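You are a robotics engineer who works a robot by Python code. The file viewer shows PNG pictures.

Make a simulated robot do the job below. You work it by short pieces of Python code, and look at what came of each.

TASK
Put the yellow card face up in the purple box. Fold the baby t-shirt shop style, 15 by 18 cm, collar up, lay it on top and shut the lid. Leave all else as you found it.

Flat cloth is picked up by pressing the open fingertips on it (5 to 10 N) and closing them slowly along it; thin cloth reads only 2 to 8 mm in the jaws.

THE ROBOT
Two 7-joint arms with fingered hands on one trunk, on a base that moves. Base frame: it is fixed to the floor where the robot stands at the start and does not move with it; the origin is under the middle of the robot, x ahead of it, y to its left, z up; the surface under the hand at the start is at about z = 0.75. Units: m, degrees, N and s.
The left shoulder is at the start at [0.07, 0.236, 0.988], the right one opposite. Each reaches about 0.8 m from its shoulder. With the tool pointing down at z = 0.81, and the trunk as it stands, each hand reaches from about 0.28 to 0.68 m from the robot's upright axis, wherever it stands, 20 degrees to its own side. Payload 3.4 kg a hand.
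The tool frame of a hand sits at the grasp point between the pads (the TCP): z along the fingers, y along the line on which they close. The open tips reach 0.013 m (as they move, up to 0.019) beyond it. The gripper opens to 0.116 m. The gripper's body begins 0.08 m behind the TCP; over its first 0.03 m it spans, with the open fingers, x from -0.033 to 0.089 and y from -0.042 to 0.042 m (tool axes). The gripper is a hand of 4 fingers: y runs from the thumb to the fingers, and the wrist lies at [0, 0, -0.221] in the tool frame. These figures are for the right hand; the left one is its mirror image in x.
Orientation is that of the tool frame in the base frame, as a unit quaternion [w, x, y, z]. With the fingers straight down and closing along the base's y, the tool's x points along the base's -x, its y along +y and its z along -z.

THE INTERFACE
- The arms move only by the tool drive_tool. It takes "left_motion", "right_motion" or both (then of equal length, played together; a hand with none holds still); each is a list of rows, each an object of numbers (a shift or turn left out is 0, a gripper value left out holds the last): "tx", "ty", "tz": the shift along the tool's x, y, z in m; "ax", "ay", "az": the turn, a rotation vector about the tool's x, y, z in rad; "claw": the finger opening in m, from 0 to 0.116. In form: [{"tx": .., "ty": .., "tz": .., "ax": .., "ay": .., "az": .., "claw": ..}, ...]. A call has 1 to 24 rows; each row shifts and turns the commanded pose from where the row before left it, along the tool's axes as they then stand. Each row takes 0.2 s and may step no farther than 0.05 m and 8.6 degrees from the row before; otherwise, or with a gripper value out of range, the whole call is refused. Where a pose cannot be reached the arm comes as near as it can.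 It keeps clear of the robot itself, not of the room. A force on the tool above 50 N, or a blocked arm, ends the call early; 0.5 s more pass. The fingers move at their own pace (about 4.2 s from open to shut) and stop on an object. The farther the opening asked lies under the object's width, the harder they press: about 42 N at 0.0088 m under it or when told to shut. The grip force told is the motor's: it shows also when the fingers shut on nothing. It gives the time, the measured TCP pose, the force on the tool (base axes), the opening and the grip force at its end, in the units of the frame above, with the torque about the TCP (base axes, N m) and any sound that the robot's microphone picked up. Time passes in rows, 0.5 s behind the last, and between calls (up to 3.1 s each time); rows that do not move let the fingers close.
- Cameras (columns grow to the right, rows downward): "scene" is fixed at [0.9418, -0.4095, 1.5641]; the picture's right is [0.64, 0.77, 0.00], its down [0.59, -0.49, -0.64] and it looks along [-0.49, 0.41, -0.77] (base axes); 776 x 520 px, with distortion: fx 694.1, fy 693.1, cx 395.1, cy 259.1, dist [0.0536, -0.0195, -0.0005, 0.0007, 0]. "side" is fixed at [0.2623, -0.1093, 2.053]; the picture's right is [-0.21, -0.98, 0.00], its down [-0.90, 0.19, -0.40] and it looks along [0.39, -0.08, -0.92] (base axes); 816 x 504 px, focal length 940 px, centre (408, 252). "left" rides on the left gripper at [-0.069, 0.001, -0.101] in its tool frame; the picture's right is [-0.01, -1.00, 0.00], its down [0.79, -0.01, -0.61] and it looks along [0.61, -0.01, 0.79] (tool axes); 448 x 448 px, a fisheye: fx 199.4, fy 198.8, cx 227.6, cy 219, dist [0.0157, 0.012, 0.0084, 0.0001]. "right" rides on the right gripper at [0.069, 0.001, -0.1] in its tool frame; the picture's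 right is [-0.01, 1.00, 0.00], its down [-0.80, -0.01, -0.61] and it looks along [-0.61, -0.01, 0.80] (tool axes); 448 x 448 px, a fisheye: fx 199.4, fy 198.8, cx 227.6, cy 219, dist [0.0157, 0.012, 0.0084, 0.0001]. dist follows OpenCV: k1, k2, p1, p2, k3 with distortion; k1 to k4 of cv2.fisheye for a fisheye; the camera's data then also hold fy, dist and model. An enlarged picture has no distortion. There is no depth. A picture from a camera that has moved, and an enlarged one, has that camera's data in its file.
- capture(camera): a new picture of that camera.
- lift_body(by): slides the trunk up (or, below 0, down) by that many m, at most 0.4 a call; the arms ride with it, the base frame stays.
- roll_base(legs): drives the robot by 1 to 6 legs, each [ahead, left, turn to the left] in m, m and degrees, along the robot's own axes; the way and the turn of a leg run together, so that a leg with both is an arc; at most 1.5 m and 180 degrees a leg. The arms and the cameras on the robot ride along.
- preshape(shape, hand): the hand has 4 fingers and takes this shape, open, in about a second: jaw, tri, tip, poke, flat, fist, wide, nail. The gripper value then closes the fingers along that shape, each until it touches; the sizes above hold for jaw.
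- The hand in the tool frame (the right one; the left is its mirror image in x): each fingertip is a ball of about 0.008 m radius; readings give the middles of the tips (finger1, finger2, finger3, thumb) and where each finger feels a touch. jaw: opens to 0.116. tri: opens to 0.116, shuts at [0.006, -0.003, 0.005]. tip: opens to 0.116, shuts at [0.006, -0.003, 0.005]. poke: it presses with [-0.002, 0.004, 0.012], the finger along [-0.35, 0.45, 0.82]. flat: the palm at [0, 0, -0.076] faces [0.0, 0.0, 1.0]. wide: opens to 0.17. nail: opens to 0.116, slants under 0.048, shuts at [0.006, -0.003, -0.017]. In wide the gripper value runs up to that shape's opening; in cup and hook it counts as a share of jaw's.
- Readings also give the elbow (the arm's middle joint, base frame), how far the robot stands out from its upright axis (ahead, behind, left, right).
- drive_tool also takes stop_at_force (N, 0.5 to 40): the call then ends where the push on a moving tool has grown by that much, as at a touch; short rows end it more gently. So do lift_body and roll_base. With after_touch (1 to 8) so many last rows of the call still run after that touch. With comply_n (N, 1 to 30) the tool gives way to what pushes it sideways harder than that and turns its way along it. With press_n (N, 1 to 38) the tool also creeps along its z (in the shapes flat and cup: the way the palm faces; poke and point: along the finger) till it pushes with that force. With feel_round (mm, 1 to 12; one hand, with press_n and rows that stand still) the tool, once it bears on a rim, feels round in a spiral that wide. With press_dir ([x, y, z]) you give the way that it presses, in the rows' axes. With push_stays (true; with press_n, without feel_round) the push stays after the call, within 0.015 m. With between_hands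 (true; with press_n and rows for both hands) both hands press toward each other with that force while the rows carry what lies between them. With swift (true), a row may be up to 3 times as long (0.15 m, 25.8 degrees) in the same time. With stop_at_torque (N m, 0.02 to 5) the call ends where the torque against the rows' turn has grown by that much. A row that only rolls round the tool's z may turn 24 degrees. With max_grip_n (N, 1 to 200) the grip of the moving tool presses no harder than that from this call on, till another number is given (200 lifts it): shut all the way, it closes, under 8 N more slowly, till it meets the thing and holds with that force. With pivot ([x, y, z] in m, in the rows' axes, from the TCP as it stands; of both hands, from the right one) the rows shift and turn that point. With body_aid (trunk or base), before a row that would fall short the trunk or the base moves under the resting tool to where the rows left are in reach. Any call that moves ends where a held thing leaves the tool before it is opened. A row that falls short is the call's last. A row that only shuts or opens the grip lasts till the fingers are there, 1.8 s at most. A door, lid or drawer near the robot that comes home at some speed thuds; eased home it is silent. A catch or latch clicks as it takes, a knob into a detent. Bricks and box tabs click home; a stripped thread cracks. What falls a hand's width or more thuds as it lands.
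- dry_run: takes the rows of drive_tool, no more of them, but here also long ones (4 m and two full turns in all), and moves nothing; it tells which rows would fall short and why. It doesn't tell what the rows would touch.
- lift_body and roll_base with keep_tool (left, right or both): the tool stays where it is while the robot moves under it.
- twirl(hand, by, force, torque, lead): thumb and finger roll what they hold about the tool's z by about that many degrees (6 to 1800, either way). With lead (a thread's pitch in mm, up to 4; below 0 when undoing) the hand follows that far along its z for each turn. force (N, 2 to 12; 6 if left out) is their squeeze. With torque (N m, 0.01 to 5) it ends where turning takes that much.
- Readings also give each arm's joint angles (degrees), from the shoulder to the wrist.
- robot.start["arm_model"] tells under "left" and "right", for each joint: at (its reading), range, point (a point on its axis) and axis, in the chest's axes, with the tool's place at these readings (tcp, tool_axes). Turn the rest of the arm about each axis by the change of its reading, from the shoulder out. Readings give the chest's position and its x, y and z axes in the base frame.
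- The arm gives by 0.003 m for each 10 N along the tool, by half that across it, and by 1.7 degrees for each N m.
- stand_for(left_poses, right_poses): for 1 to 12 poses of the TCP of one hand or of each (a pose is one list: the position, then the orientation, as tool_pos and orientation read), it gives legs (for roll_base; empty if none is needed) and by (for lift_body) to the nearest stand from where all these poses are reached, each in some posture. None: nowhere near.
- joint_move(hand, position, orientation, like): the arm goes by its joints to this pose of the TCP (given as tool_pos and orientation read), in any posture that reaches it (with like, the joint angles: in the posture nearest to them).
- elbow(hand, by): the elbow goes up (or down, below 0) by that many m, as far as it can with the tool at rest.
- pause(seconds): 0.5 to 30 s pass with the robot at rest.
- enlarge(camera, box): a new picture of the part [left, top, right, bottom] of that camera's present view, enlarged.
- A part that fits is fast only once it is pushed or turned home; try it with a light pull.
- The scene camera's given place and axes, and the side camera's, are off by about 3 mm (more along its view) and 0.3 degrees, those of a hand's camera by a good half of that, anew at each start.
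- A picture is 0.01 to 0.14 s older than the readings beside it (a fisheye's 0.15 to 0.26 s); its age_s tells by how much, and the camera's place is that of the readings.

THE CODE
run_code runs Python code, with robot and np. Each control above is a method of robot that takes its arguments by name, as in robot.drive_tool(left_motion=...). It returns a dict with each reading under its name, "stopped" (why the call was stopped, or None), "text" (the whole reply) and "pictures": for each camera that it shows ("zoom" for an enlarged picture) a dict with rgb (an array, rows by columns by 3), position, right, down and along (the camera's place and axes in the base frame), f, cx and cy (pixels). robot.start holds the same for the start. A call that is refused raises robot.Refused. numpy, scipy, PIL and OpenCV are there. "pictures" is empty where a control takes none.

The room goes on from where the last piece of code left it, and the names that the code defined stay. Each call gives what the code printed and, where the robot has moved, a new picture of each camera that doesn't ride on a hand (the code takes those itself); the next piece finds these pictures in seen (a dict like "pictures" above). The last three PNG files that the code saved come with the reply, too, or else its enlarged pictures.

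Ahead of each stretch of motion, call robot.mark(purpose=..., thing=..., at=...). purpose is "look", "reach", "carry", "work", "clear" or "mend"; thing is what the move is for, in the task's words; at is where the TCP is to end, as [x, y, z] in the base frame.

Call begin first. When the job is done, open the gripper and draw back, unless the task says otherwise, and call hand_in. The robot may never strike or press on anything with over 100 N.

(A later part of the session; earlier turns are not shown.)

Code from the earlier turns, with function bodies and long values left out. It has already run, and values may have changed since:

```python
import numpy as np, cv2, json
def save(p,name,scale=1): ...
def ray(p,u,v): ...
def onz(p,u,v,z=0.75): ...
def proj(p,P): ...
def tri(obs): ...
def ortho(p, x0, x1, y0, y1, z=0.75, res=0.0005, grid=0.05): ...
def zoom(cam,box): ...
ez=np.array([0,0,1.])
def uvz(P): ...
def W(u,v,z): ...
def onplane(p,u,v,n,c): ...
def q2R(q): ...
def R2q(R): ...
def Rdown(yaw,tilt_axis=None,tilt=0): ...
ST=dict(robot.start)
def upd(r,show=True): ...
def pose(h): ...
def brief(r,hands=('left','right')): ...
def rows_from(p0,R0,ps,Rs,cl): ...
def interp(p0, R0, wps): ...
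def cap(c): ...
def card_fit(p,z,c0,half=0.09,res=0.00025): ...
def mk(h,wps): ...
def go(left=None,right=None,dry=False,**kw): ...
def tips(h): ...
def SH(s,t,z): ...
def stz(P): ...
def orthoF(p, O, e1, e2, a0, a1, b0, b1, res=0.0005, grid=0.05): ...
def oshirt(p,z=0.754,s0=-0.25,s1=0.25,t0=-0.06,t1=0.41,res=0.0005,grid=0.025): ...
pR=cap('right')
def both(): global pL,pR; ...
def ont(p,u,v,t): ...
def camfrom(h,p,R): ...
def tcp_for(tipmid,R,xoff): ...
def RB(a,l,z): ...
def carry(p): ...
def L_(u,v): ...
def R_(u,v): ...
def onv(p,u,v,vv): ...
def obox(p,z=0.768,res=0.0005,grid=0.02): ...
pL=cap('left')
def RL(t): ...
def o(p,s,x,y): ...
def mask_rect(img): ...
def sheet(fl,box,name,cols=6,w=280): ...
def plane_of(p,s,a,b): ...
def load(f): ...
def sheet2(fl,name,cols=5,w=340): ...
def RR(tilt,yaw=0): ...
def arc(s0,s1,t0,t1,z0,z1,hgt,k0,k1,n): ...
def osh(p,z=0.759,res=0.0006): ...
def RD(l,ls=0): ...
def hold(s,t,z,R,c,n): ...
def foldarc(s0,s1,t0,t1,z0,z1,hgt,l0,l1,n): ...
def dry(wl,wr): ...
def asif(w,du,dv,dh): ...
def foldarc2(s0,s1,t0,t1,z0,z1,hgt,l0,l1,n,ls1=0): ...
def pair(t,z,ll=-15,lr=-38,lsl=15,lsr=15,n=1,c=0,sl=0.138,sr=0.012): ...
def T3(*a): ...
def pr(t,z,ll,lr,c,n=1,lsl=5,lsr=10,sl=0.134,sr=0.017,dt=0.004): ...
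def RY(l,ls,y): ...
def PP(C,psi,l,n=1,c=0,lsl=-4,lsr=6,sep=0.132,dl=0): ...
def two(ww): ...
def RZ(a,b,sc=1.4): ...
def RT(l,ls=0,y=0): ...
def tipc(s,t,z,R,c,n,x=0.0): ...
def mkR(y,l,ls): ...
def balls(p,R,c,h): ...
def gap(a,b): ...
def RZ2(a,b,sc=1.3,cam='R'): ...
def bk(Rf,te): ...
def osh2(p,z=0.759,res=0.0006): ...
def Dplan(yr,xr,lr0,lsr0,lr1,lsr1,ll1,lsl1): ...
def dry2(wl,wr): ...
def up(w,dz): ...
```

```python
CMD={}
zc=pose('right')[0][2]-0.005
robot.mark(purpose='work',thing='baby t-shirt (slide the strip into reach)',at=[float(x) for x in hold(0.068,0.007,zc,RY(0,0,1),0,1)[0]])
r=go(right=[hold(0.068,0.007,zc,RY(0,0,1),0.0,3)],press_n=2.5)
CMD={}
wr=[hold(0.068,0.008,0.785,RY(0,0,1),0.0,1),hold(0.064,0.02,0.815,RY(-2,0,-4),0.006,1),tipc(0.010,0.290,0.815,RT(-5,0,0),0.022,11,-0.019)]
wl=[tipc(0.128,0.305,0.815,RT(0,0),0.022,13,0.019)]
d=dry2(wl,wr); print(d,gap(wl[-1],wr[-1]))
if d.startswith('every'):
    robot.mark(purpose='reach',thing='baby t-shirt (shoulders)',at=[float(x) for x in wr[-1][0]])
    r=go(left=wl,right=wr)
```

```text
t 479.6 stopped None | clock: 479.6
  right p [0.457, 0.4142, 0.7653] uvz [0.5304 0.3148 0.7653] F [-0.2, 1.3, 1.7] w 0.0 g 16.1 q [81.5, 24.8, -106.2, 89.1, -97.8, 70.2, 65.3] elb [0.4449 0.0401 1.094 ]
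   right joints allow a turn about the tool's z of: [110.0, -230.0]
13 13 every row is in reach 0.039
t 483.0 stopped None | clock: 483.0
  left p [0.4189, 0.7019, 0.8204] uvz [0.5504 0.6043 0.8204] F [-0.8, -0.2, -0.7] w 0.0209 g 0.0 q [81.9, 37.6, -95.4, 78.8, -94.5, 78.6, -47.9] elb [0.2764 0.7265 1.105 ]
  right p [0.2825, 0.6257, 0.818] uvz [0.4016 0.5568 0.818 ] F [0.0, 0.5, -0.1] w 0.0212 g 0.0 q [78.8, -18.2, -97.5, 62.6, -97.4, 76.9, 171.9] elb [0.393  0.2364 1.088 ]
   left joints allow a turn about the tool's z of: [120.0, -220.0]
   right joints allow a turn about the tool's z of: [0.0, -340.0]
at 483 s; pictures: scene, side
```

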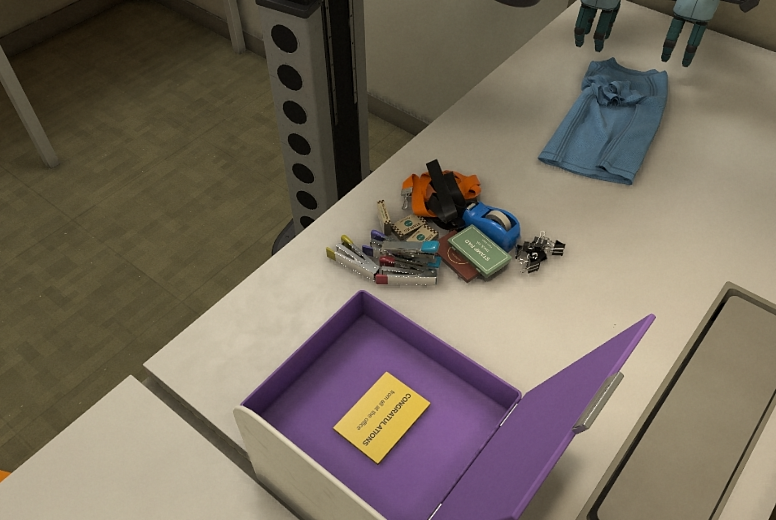

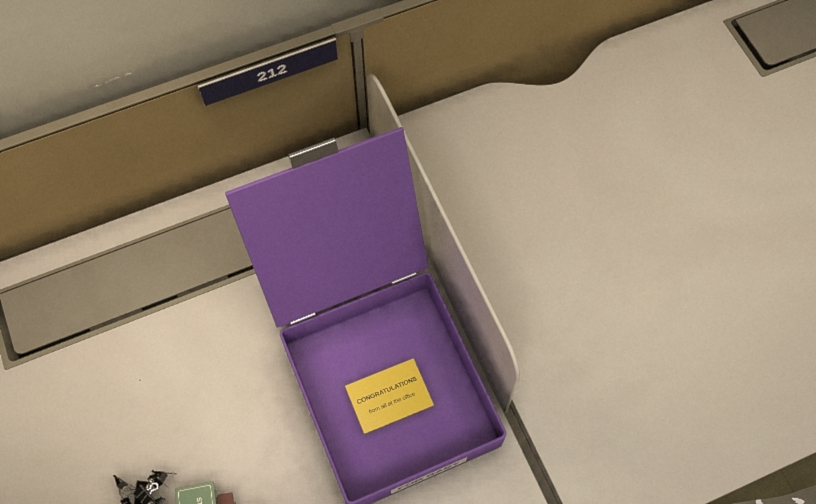

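```python
both(); z=zoom('scene',[500,30,720,200]); save(z,'z.png',1.3)
save(np.vstack([osh(pL,0.758),osh(pR,0.758),osh(z,0.758)]),'top.png',1.2)
for h in('left','right'): print(h,[stz(W(*t)) for t in tips(h)])
```

```text
left [array([0.1662, 0.3241, 0.8153]), array([0.1279, 0.3248, 0.8154]), array([0.1279, 0.2874, 0.8152]), array([0.1658, 0.2867, 0.8154])]
right [array([-0.0279,  0.3096,  0.8147]), array([0.011 , 0.3086, 0.8149]), array([0.0106, 0.2716, 0.8109]), array([-0.0275,  0.2707,  0.8115])]
at 483 s; pictures: lr.png, z.png, top.png
```

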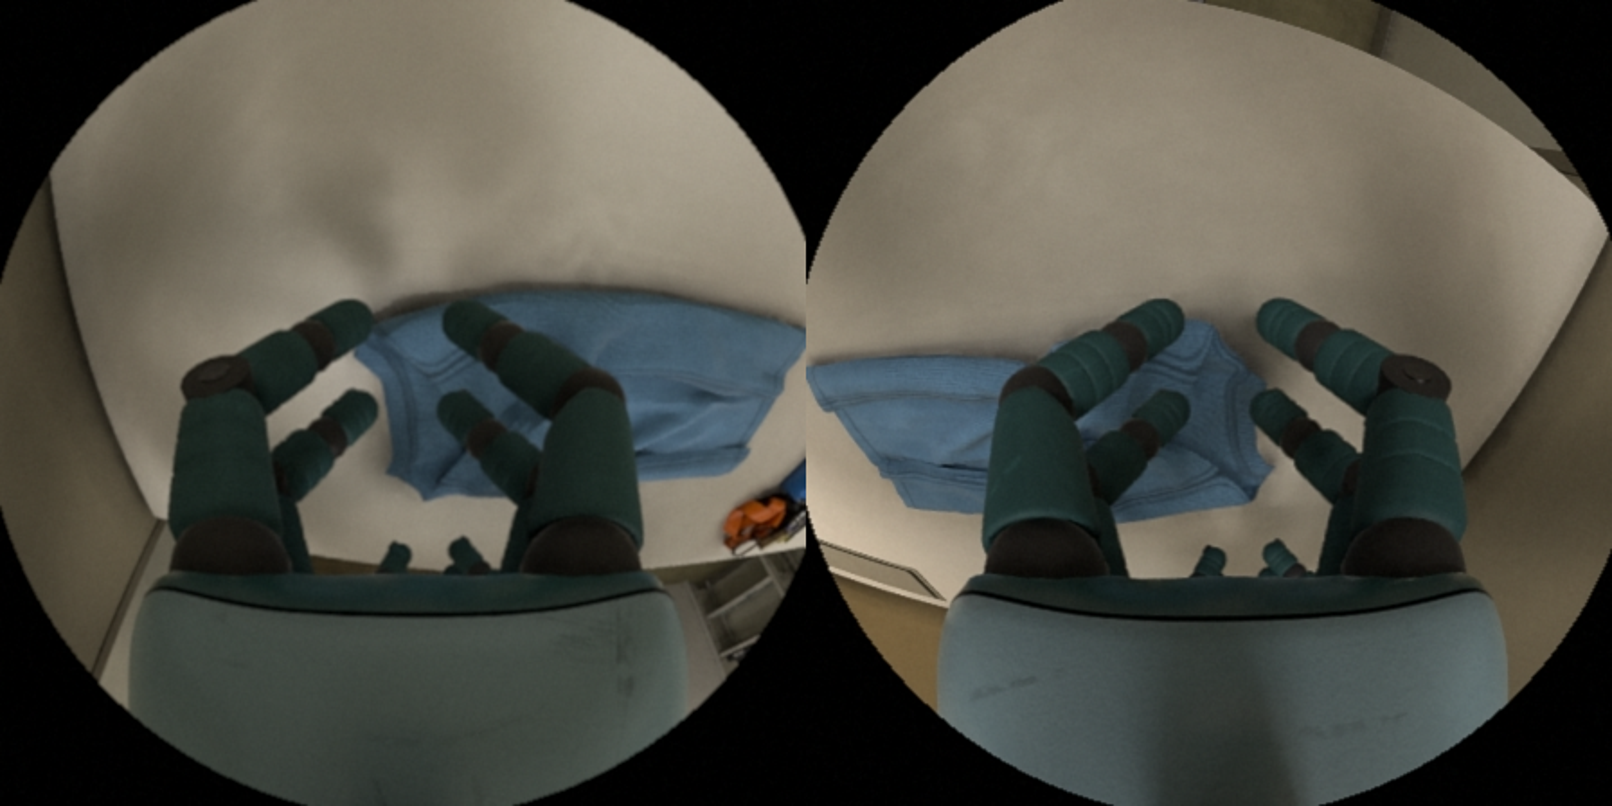

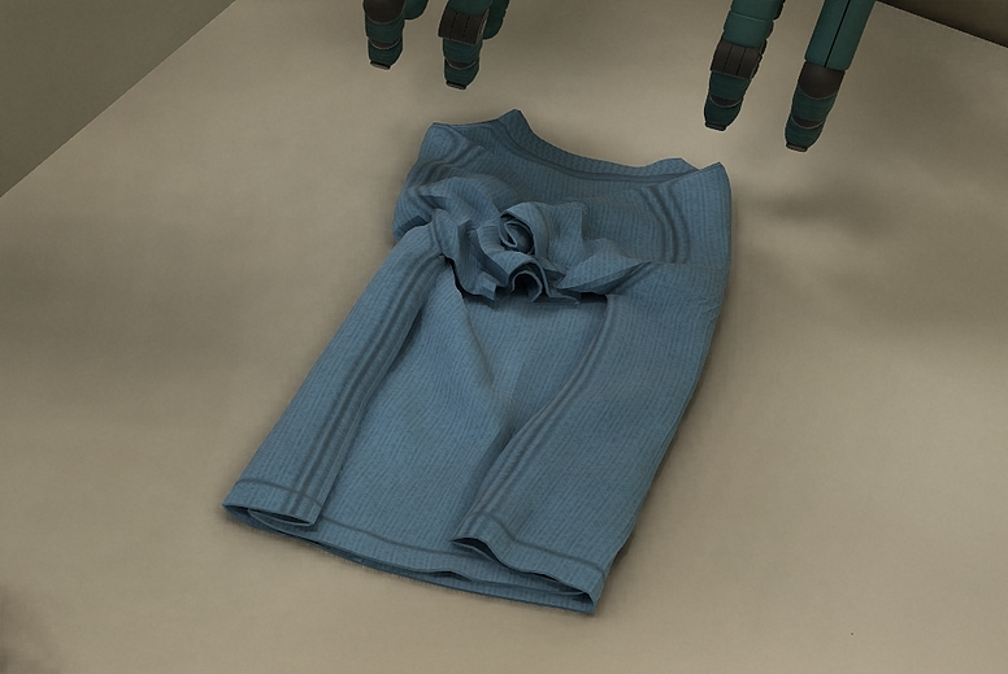

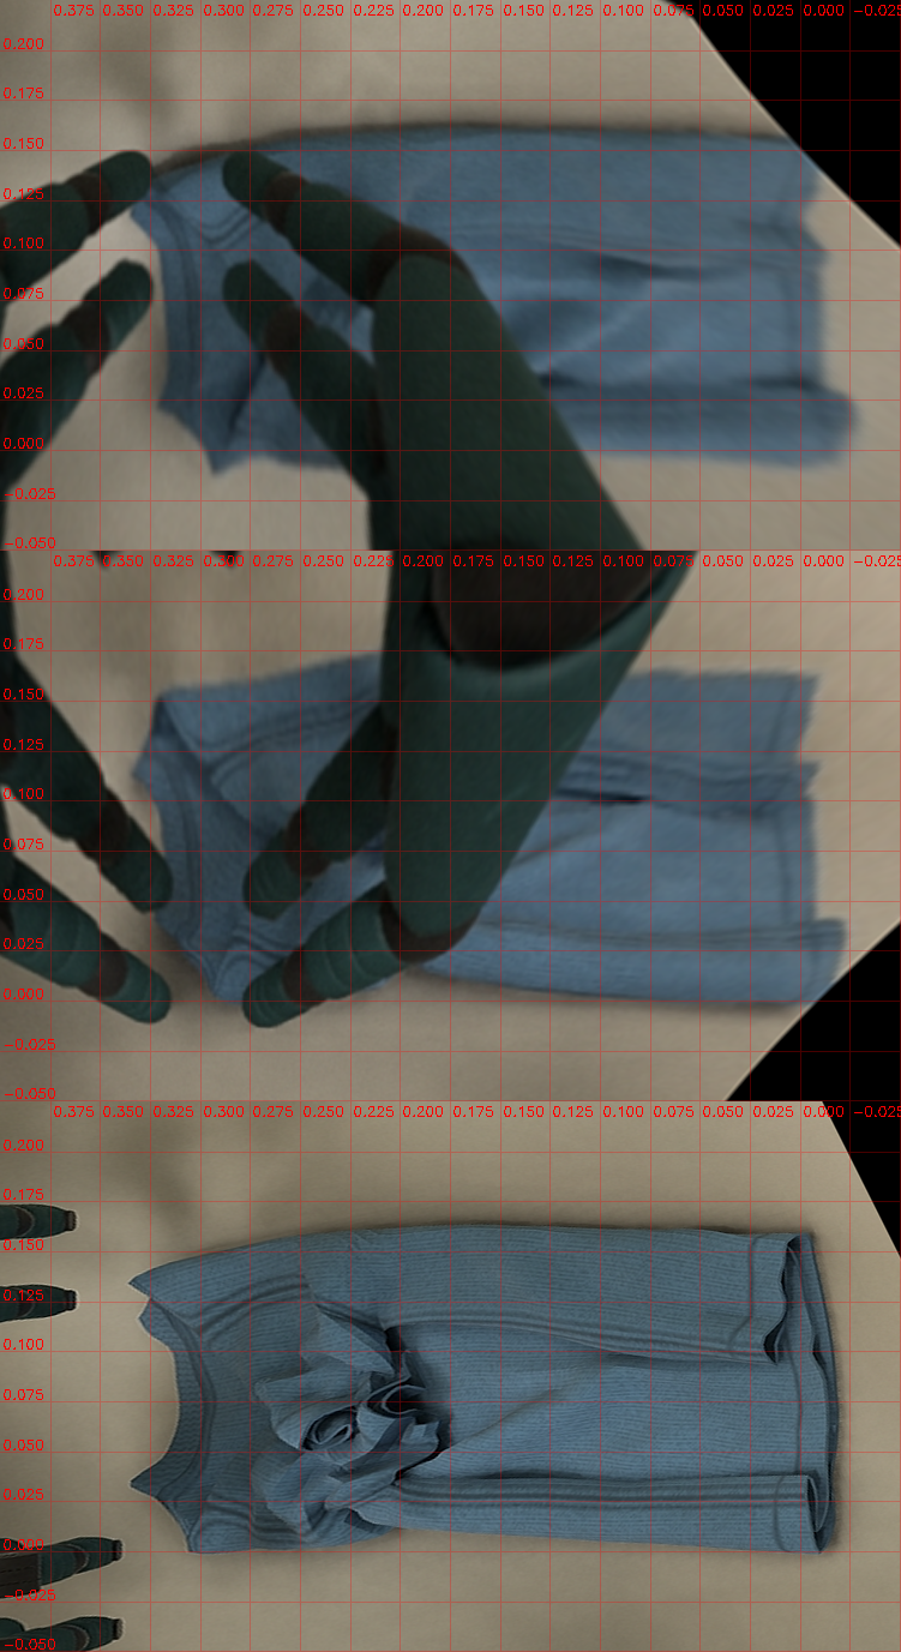

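```python
Rr=RT(-5,-2,3); Rl=RT(0,2)
def sh_(z,n,c=0.022): return [tipc(0.127,0.315,z,Rl,c,n,0.019)],[tipc(0.012,0.291,z,Rr,c,n,-0.019)]
a,b=sh_(0.776,2); a2,b2=sh_(0.754,3)
d=dry(a+a2,b+b2); print(d)
if d.startswith('every'):
    r=go(left=a,right=b); r=go(left=a2,right=b2,stop_at_force=5)
    for h in('left','right'): print(h,[stz(W(*t)) for t in tips(h)])
```

```text
every row is in reach
t 484.0 stopped None | clock: 484.0
  left p [0.4135, 0.7103, 0.7815] uvz [0.5468 0.6136 0.7815] F [-0.7, 0.2, -0.5] w 0.0209 g 0.1 q [78.2, 38.5, -96.9, 78.7, -98.1, 72.9, -47.8] elb [0.2699 0.7298 1.09  ]
  right p [0.285, 0.6271, 0.7793] uvz [0.4043 0.5577 0.7793] F [0.1, 0.6, 0.4] w 0.0212 g 0.0 q [74.0, -20.3, -99.8, 55.2, -97.4, 73.8, 164.1] elb [0.3823 0.2437 1.068 ]
   left joints allow a turn about the tool's z of: [120.0, -220.0]
   right joints allow a turn about the tool's z of: [10.0, -330.0]
t 485.4 stopped stopped in row 3 (right hand): the force on the tool changed by as much as was asked; the commanded pose now lies on the row's line, as far along as the tool got | clock: 485.4
  left p [0.4138, 0.711, 0.7701] uvz [0.5472 0.6142 0.7701] F [-0.7, 0.8, -1.0] w 0.0209 g 0.0 q [77.0, 37.8, -97.1, 77.3, -98.6, 71.7, -48.3] elb [0.2715 0.7275 1.085 ]
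  right p [0.2847, 0.627, 0.7692] uvz [0.404  0.5577 0.7692] F [-0.3, 1.4, 1.8] w 0.0216 g 0.1 q [72.9, -20.8, -100.6, 53.8, -97.9, 72.9, 163.7] elb [0.3785 0.2455 1.064 ]
   left joints allow a turn about the tool's z of: [120.0, -220.0]
   right joints allow a turn about the tool's z of: [10.0, -330.0]
   stopped in row 3 (right hand): the force on the tool changed by as much as was asked; the commanded pose now lies on the row's line, as far along as the tool got
left [array([0.1653, 0.3345, 0.7657]), array([0.127 , 0.3352, 0.7645]), array([0.127 , 0.2978, 0.7642]), array([0.1649, 0.2971, 0.7657])]
right [array([-0.0265,  0.3088,  0.7665]), array([0.0124, 0.31  , 0.7656]), array([0.0141, 0.2723, 0.7641]), array([-0.024 ,  0.27  ,  0.7633])]
at 485 s; pictures: scene, side
```

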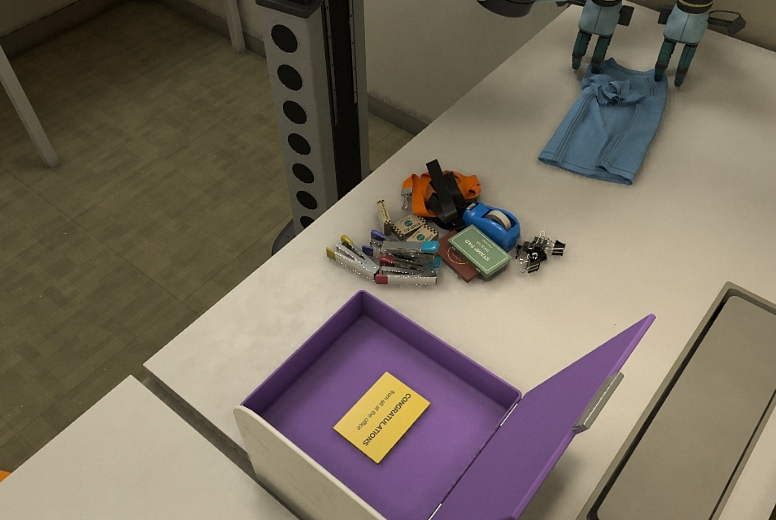

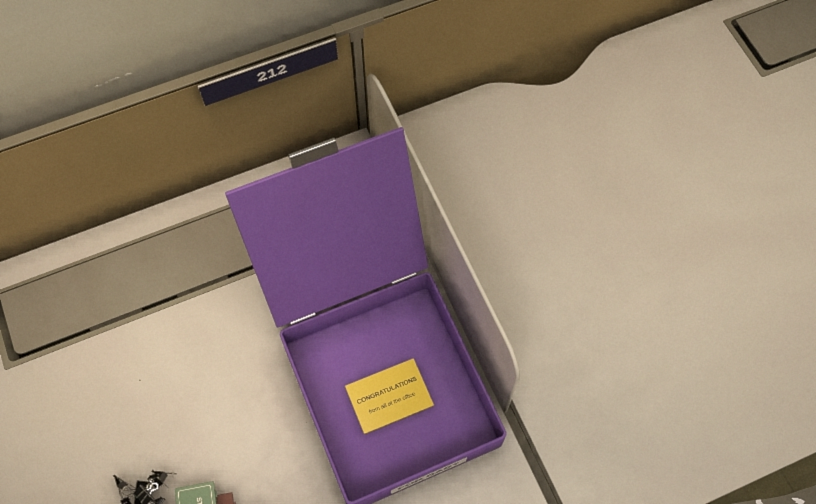

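```python
zl=zoom('left',[150,110,310,270]); zr=zoom('right',[150,110,310,270]); save(np.hstack([zl['rgb'],zr['rgb']]),'zz.png',1.6)
```

```text
at 485 s; pictures: zz.png
```

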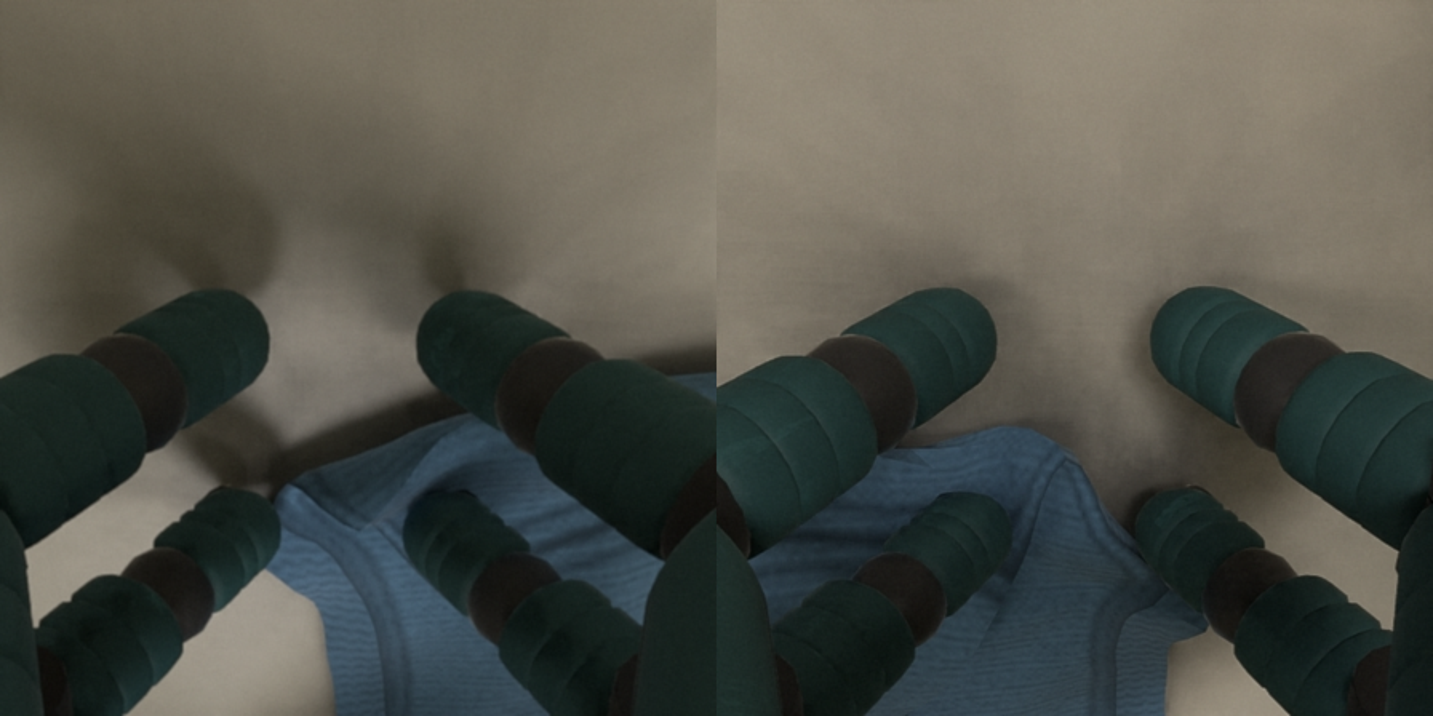

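```python
robot.mark(purpose='work',thing='baby t-shirt (pinch the shoulders)',at=[float(x) for x in pose('right')[0]])
cl=[{'claw':c} for c in(0.022,0.022,0.022,0.018,0.014,0.010,0.005,0.0,0.0,0.0)]
rl=[dict(x) for x in cl]; rl[0]['tz']=0.003
r=brief(robot.drive_tool(left_motion=rl,right_motion=cl,press_n=6,max_grip_n=18)); CMD={}
for h in('left','right'): print(h,[stz(W(*t)) for t in tips(h)])
```

```text
t 489.0 stopped None | clock: 489.0
  left p [0.4141, 0.7106, 0.7661] uvz [0.5475 0.6138 0.7661] F [-1.3, 1.0, 5.9] w 0.0 g 18.3 q [76.4, 37.4, -97.1, 76.4, -98.6, 71.0, -48.8] elb [0.2721 0.7253 1.083 ]
  right p [0.2844, 0.6273, 0.7665] uvz [0.4038 0.558  0.7665] F [0.2, 0.1, 5.9] w 0.0 g 18.2 q [72.5, -21.2, -100.9, 52.9, -98.0, 72.5, 163.2] elb [0.3768 0.2468 1.062 ]
   left joints allow a turn about the tool's z of: [120.0, -220.0]
   right joints allow a turn about the tool's z of: [10.0, -330.0]
left [array([0.1647, 0.3205, 0.761 ]), array([0.1281, 0.3205, 0.7583]), array([0.1264, 0.305 , 0.7621]), array([0.1649, 0.3109, 0.7619])]
right [array([-0.0247,  0.2962,  0.7618]), array([0.0124, 0.2996, 0.7631]), array([0.0134, 0.284 , 0.7624]), array([-0.0253,  0.2857,  0.7618])]
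at 489 s; pictures: scene, side
```

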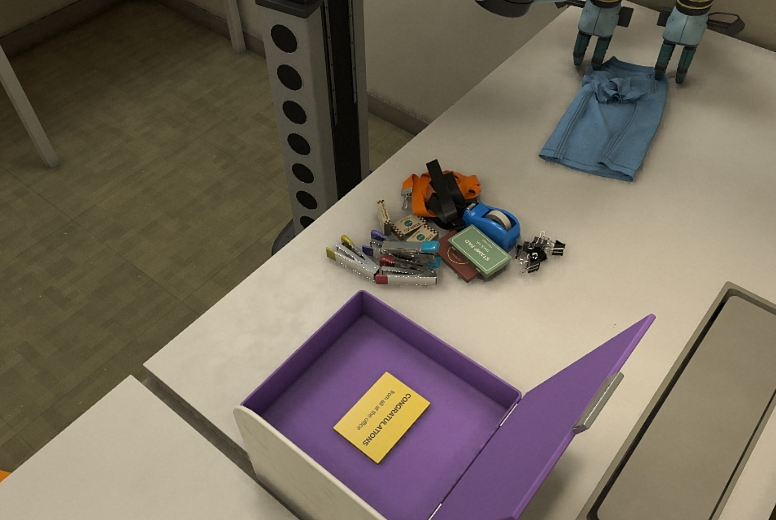

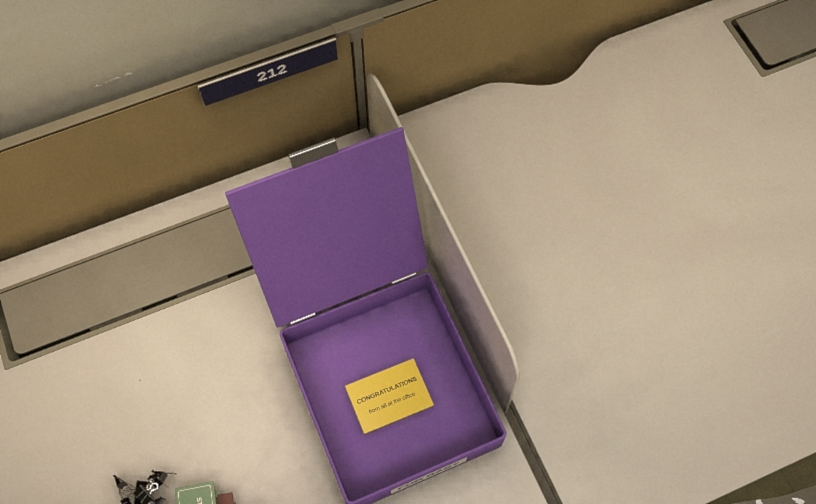

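```python
zl=zoom('left',[150,140,310,300]); zr=zoom('right',[150,140,310,300]); save(np.hstack([zl['rgb'],zr['rgb']]),'zz.png',1.6)
z=zoom('scene',[560,30,700,130]); save(z,'z.png',1.3)
```

```text
at 490 s; pictures: zz.png, z.png
```

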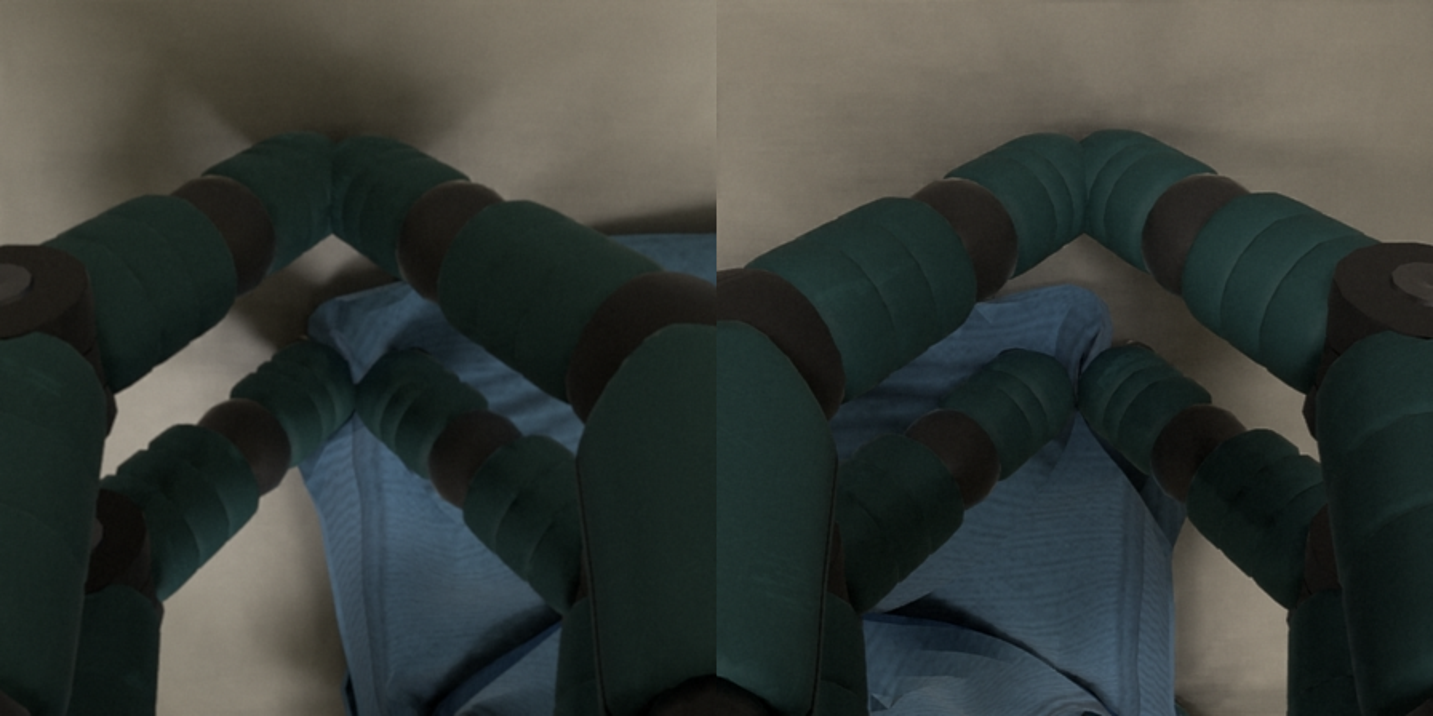

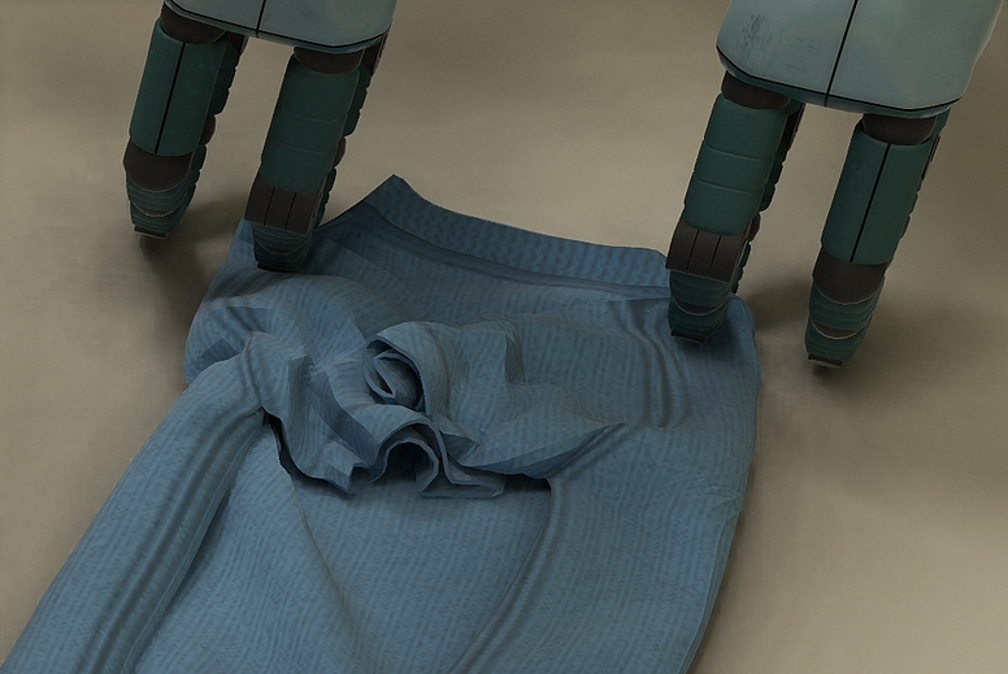

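```python
for h in ('left','right'):
    print(h,[stz(W(*t)) for t in tips(h)], ST[h+'_joint angles'], ST[h+'_wrist_force'], ST[h+'_width'])
print(ST['robot x, y, heading'], ST['trunk travel left (down, up)'])
both()
z=zoom('scene',[500,30,720,200]); save(z['rgb'],'z.png',1.0)
sd=cap('side'); save(sd['rgb'],'side.png',1.3)
```

```text
left [array([0.1647, 0.3205, 0.761 ]), array([0.1281, 0.3205, 0.7583]), array([0.1264, 0.305 , 0.7621]), array([0.1649, 0.3109, 0.7619])] [76.4, 37.4, -97.1, 76.4, -98.6, 71.0, -48.8] [-1.3, 1.0, 5.9] 0.0
right [array([-0.0247,  0.2962,  0.7618]), array([0.0124, 0.2996, 0.7631]), array([0.0134, 0.284 , 0.7624]), array([-0.0253,  0.2857,  0.7618])] [72.5, -21.2, -100.9, 52.9, -98.0, 72.5, 163.2] [0.2, 0.1, 5.9] 0.0
[0.0007, 0.2986, 23.0] [-0.648, 0.292]
at 493 s; pictures: lr.png, z.png, side.png
```

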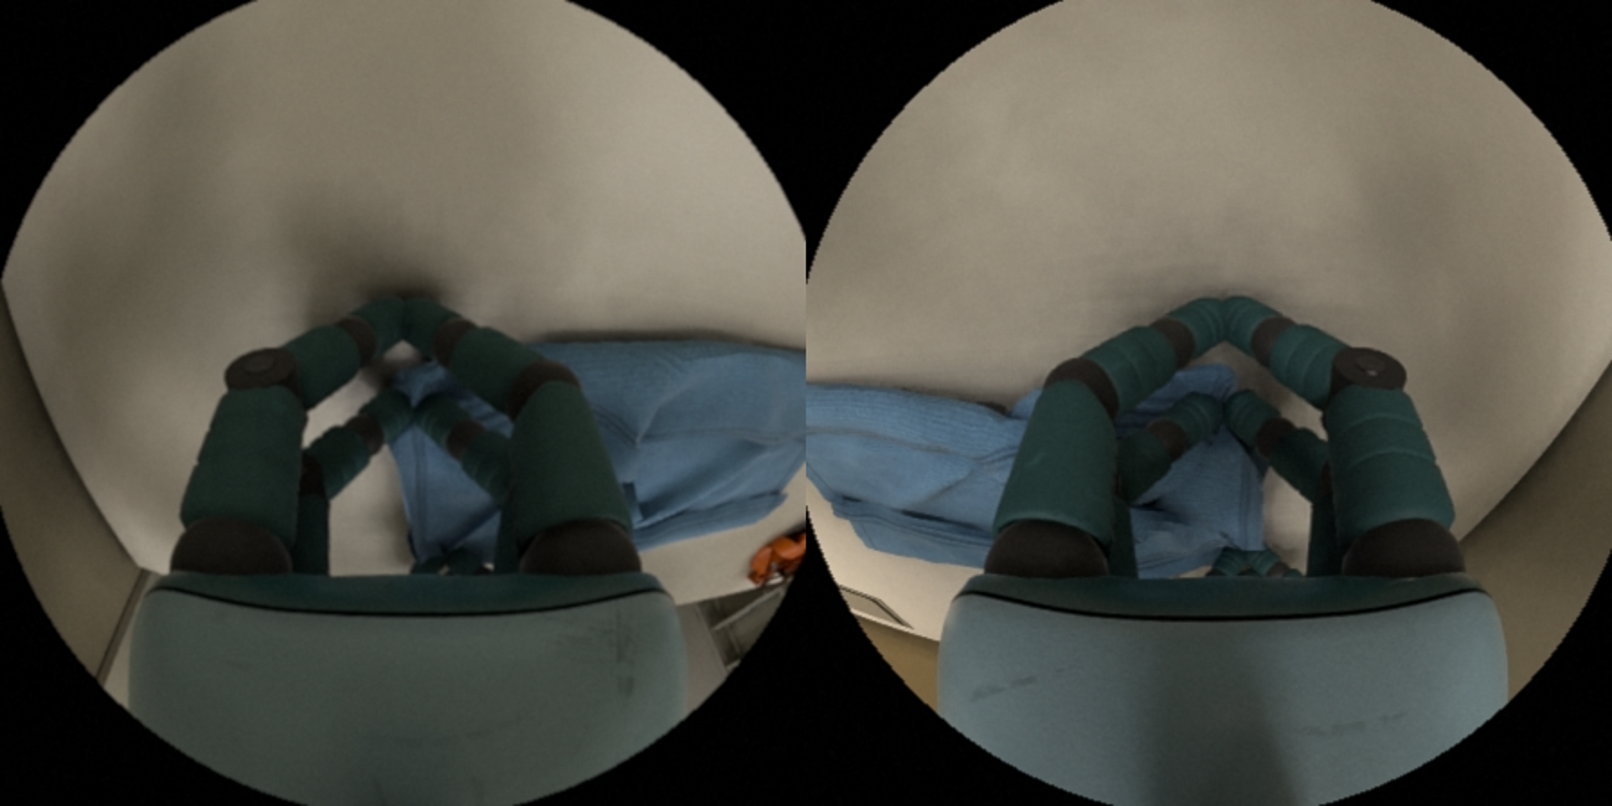

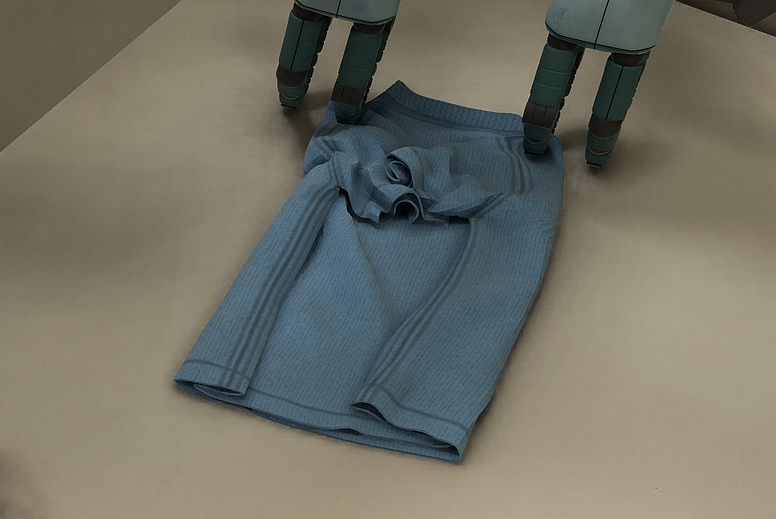

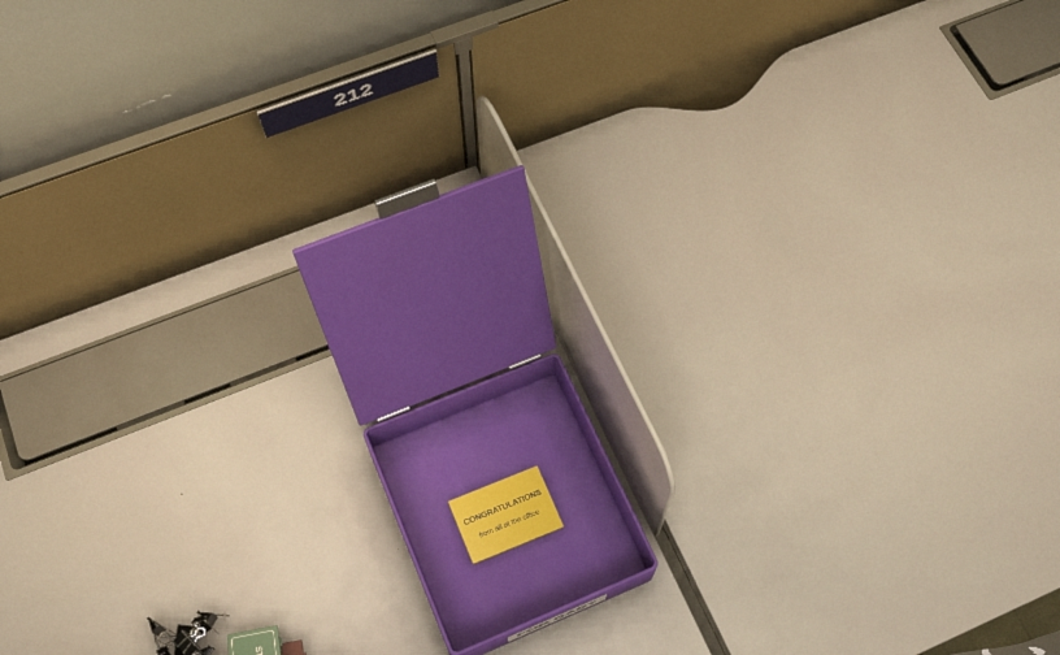

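```python
CMD={}
wr=[tipc(0.013,0.290,0.772,RT(-5,-2,3),0,1,-0.019),tipc(0.013,0.283,0.795,RT(-6,-2,3),0,2,-0.019)]
wl=[tipc(0.127,0.311,0.771,RT(0,2),0,1,0.019),tipc(0.128,0.303,0.795,RT(-2,2),0,2,0.019)]
print(dry2(wl,wr))
robot.mark(purpose='work',thing='baby t-shirt: fold the top half over to the hem',at=list(map(float,wr[-1][0])))
r=go(left=wl,right=wr)
z=zoom('scene',[500,30,720,200]); save(z['rgb'],'z.png',1.0)
```

```text
3 3 every row is in reach
t 496.2 stopped None | clock: 496.2
  left p [0.4191, 0.6997, 0.7972] uvz [0.5502 0.6021 0.7972] F [-0.1, 0.1, -1.1] w 0.0 g 18.3 q [79.9, 36.6, -96.7, 79.5, -99.0, 76.1, -44.7] elb [0.2777 0.7231 1.096 ]
  right p [0.2883, 0.6191, 0.7984] uvz [0.4059 0.5492 0.7984] F [0.5, 0.8, 0.1] w 0.0 g 18.0 q [76.2, -15.7, -98.0, 62.3, -96.7, 74.4, 166.2] elb [0.3971 0.2264 1.076 ]
   left joints allow a turn about the tool's z of: [120.0, -220.0]
   right joints allow a turn about the tool's z of: [10.0, -330.0]
at 496 s; pictures: scene, side, z.png
```

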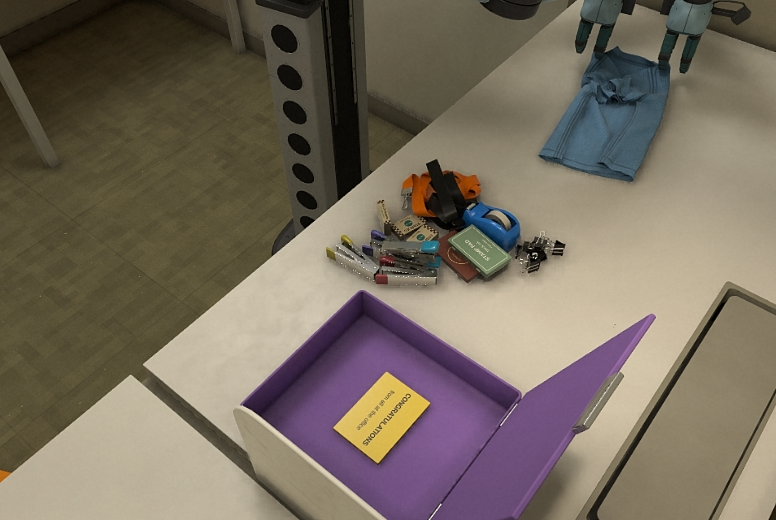

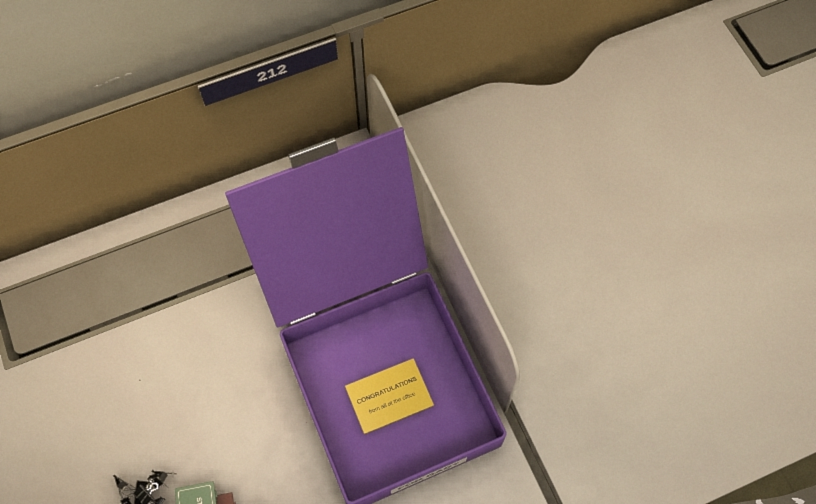

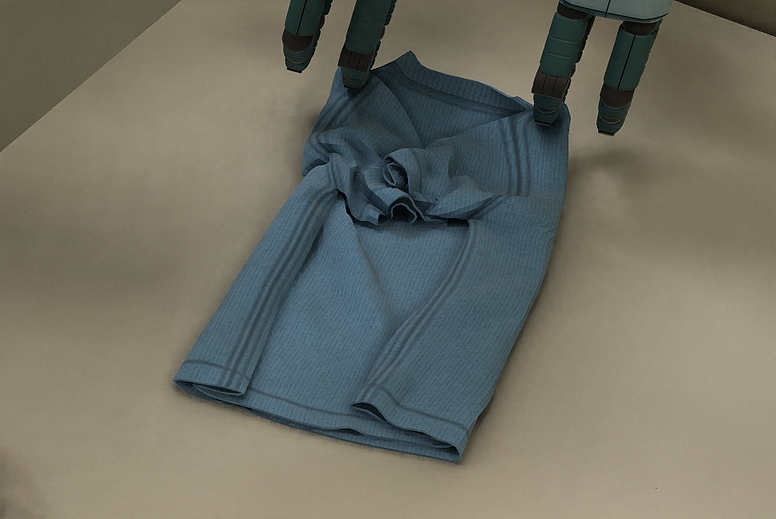

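```python
both()
for h in ('left','right'):
    print(h,[stz(W(*t)) for t in tips(h)])
```

```text
left [array([0.1649, 0.3089, 0.7923]), array([0.1283, 0.3087, 0.7896]), array([0.1267, 0.293 , 0.7928]), array([0.1652, 0.2992, 0.7929])]
right [array([-0.0244,  0.2873,  0.794 ]), array([0.0127, 0.2906, 0.7951]), array([0.0137, 0.2751, 0.7939]), array([-0.025 ,  0.2767,  0.7938])]
at 497 s; pictures: lr.png
```

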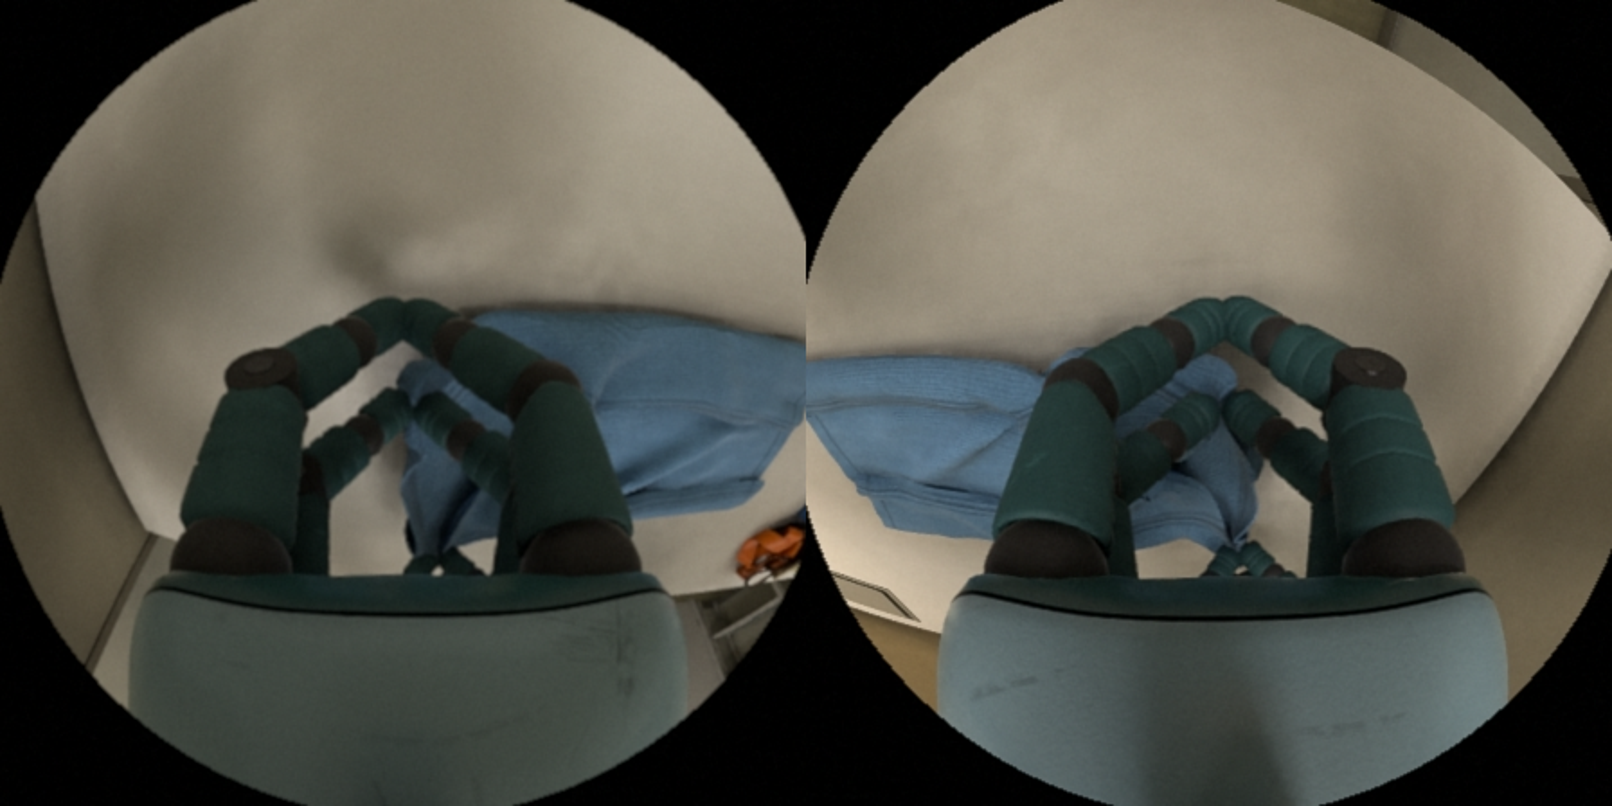

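```python
wr1=[tipc(0.013,0.255,0.832,RT(-12,-2,2),0,2,-0.019),tipc(0.013,0.205,0.860,RT(-18,-1,1),0,2,-0.019),tipc(0.014,0.145,0.868,RT(-24,0,0),0,2,-0.019)]
wl1=[tipc(0.130,0.270,0.836,RT(-6,3),0,2,0.019),tipc(0.132,0.213,0.868,RT(-11,4),0,2,0.019),tipc(0.134,0.145,0.878,RT(-15,6),0,2,0.019)]
print(dry2(wl1,wr1))
print([gap(a,b) for a,b in zip(wl1,wr1)])
wr2=[tipc(0.014,0.095,0.855,RT(-31,0,0),0,2,-0.019),tipc(0.014,0.055,0.825,RT(-38,0,0),0,2,-0.019),tipc(0.014,0.030,0.795,RT(-42,0,0),0,2,-0.019)]
wl2=[tipc(0.136,0.088,0.862,RT(-24,7),0,2,0.019),tipc(0.137,0.043,0.828,RT(-32,8),0,2,0.019),tipc(0.138,0.015,0.795,RT(-37,8),0,2,0.019)]
print([gap(a,b) for a,b in zip(wl2,wr2)])
print(dry2(wl1+wl2,wr1+wr2))
```

```text
6 6 every row is in reach
[0.028, 0.029, 0.027]
[0.024, 0.023, 0.024]
12 12 left hand would fall short: row 9, 10, 11, 12 (row 9: joint 2 at its end (1 is at the shoulder); short by 0.029 m and 4.0 degrees; no clear posture reaches the last pose from here; it does with the base 0.0 m ahead and -0.2 to the left and the trunk moved by -0.15; with body_aid the robot looks for a place from which the rows are in reach)
at 499 s; pictures: scene, side
```

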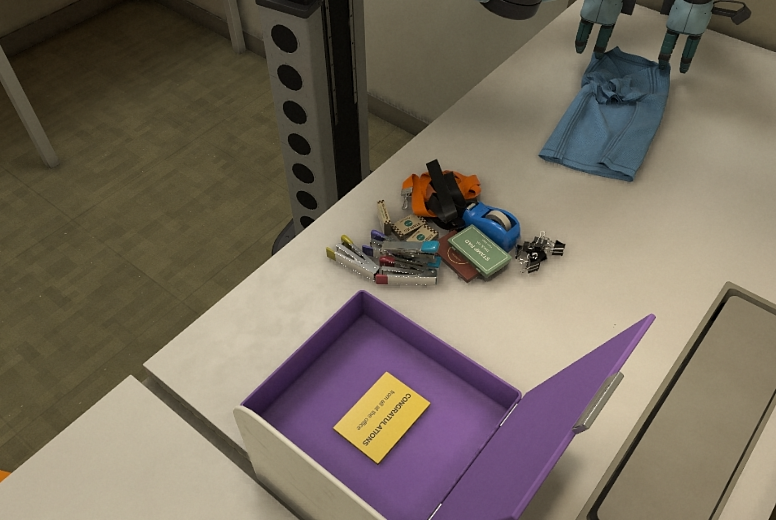

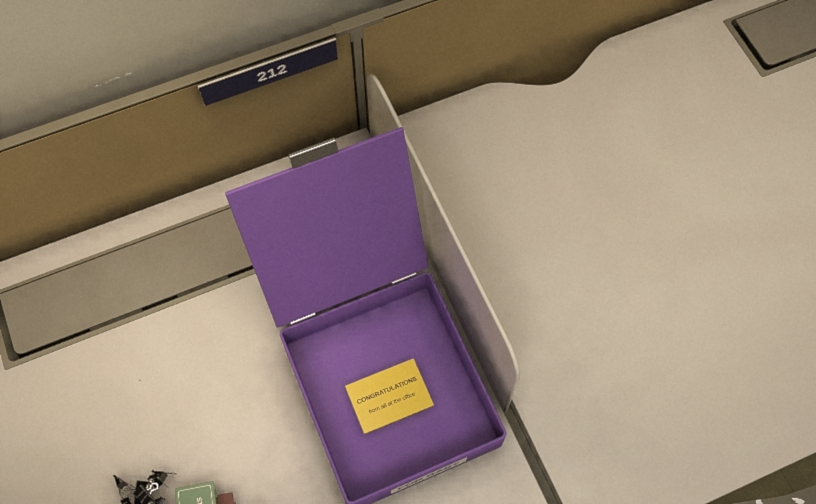

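```python
robot.mark(purpose='work',thing='baby t-shirt: fold the top half over to the hem',at=list(map(float,wr1[-1][0])))
r=go(left=wl1,right=wr1)
z=zoom('scene',[500,0,740,200]); save(z['rgb'],'z.png',1.0)
```

```text
t 501.5 stopped None | clock: 501.5
  left p [0.4887, 0.5544, 0.8815] uvz [0.5894 0.4458 0.8815] F [0.5, 0.9, -0.6] w 0.0 g 18.5 q [88.7, 4.2, -97.1, 63.3, -101.0, 92.9, -29.6] elb [0.3499 0.5861 1.132 ]
  right p [0.3454, 0.4909, 0.8699] uvz [0.4363 0.4122 0.8699] F [-0.3, 1.3, 1.2] w 0.0 g 18.6 q [74.4, 29.3, -86.3, 110.3, -99.8, 67.3, 169.7] elb [0.4366 0.0193 1.075 ]
   left joints allow a turn about the tool's z of: [140.0, -200.0]
   right joints allow a turn about the tool's z of: [0.0, -340.0]
at 502 s; pictures: scene, side, z.png
```

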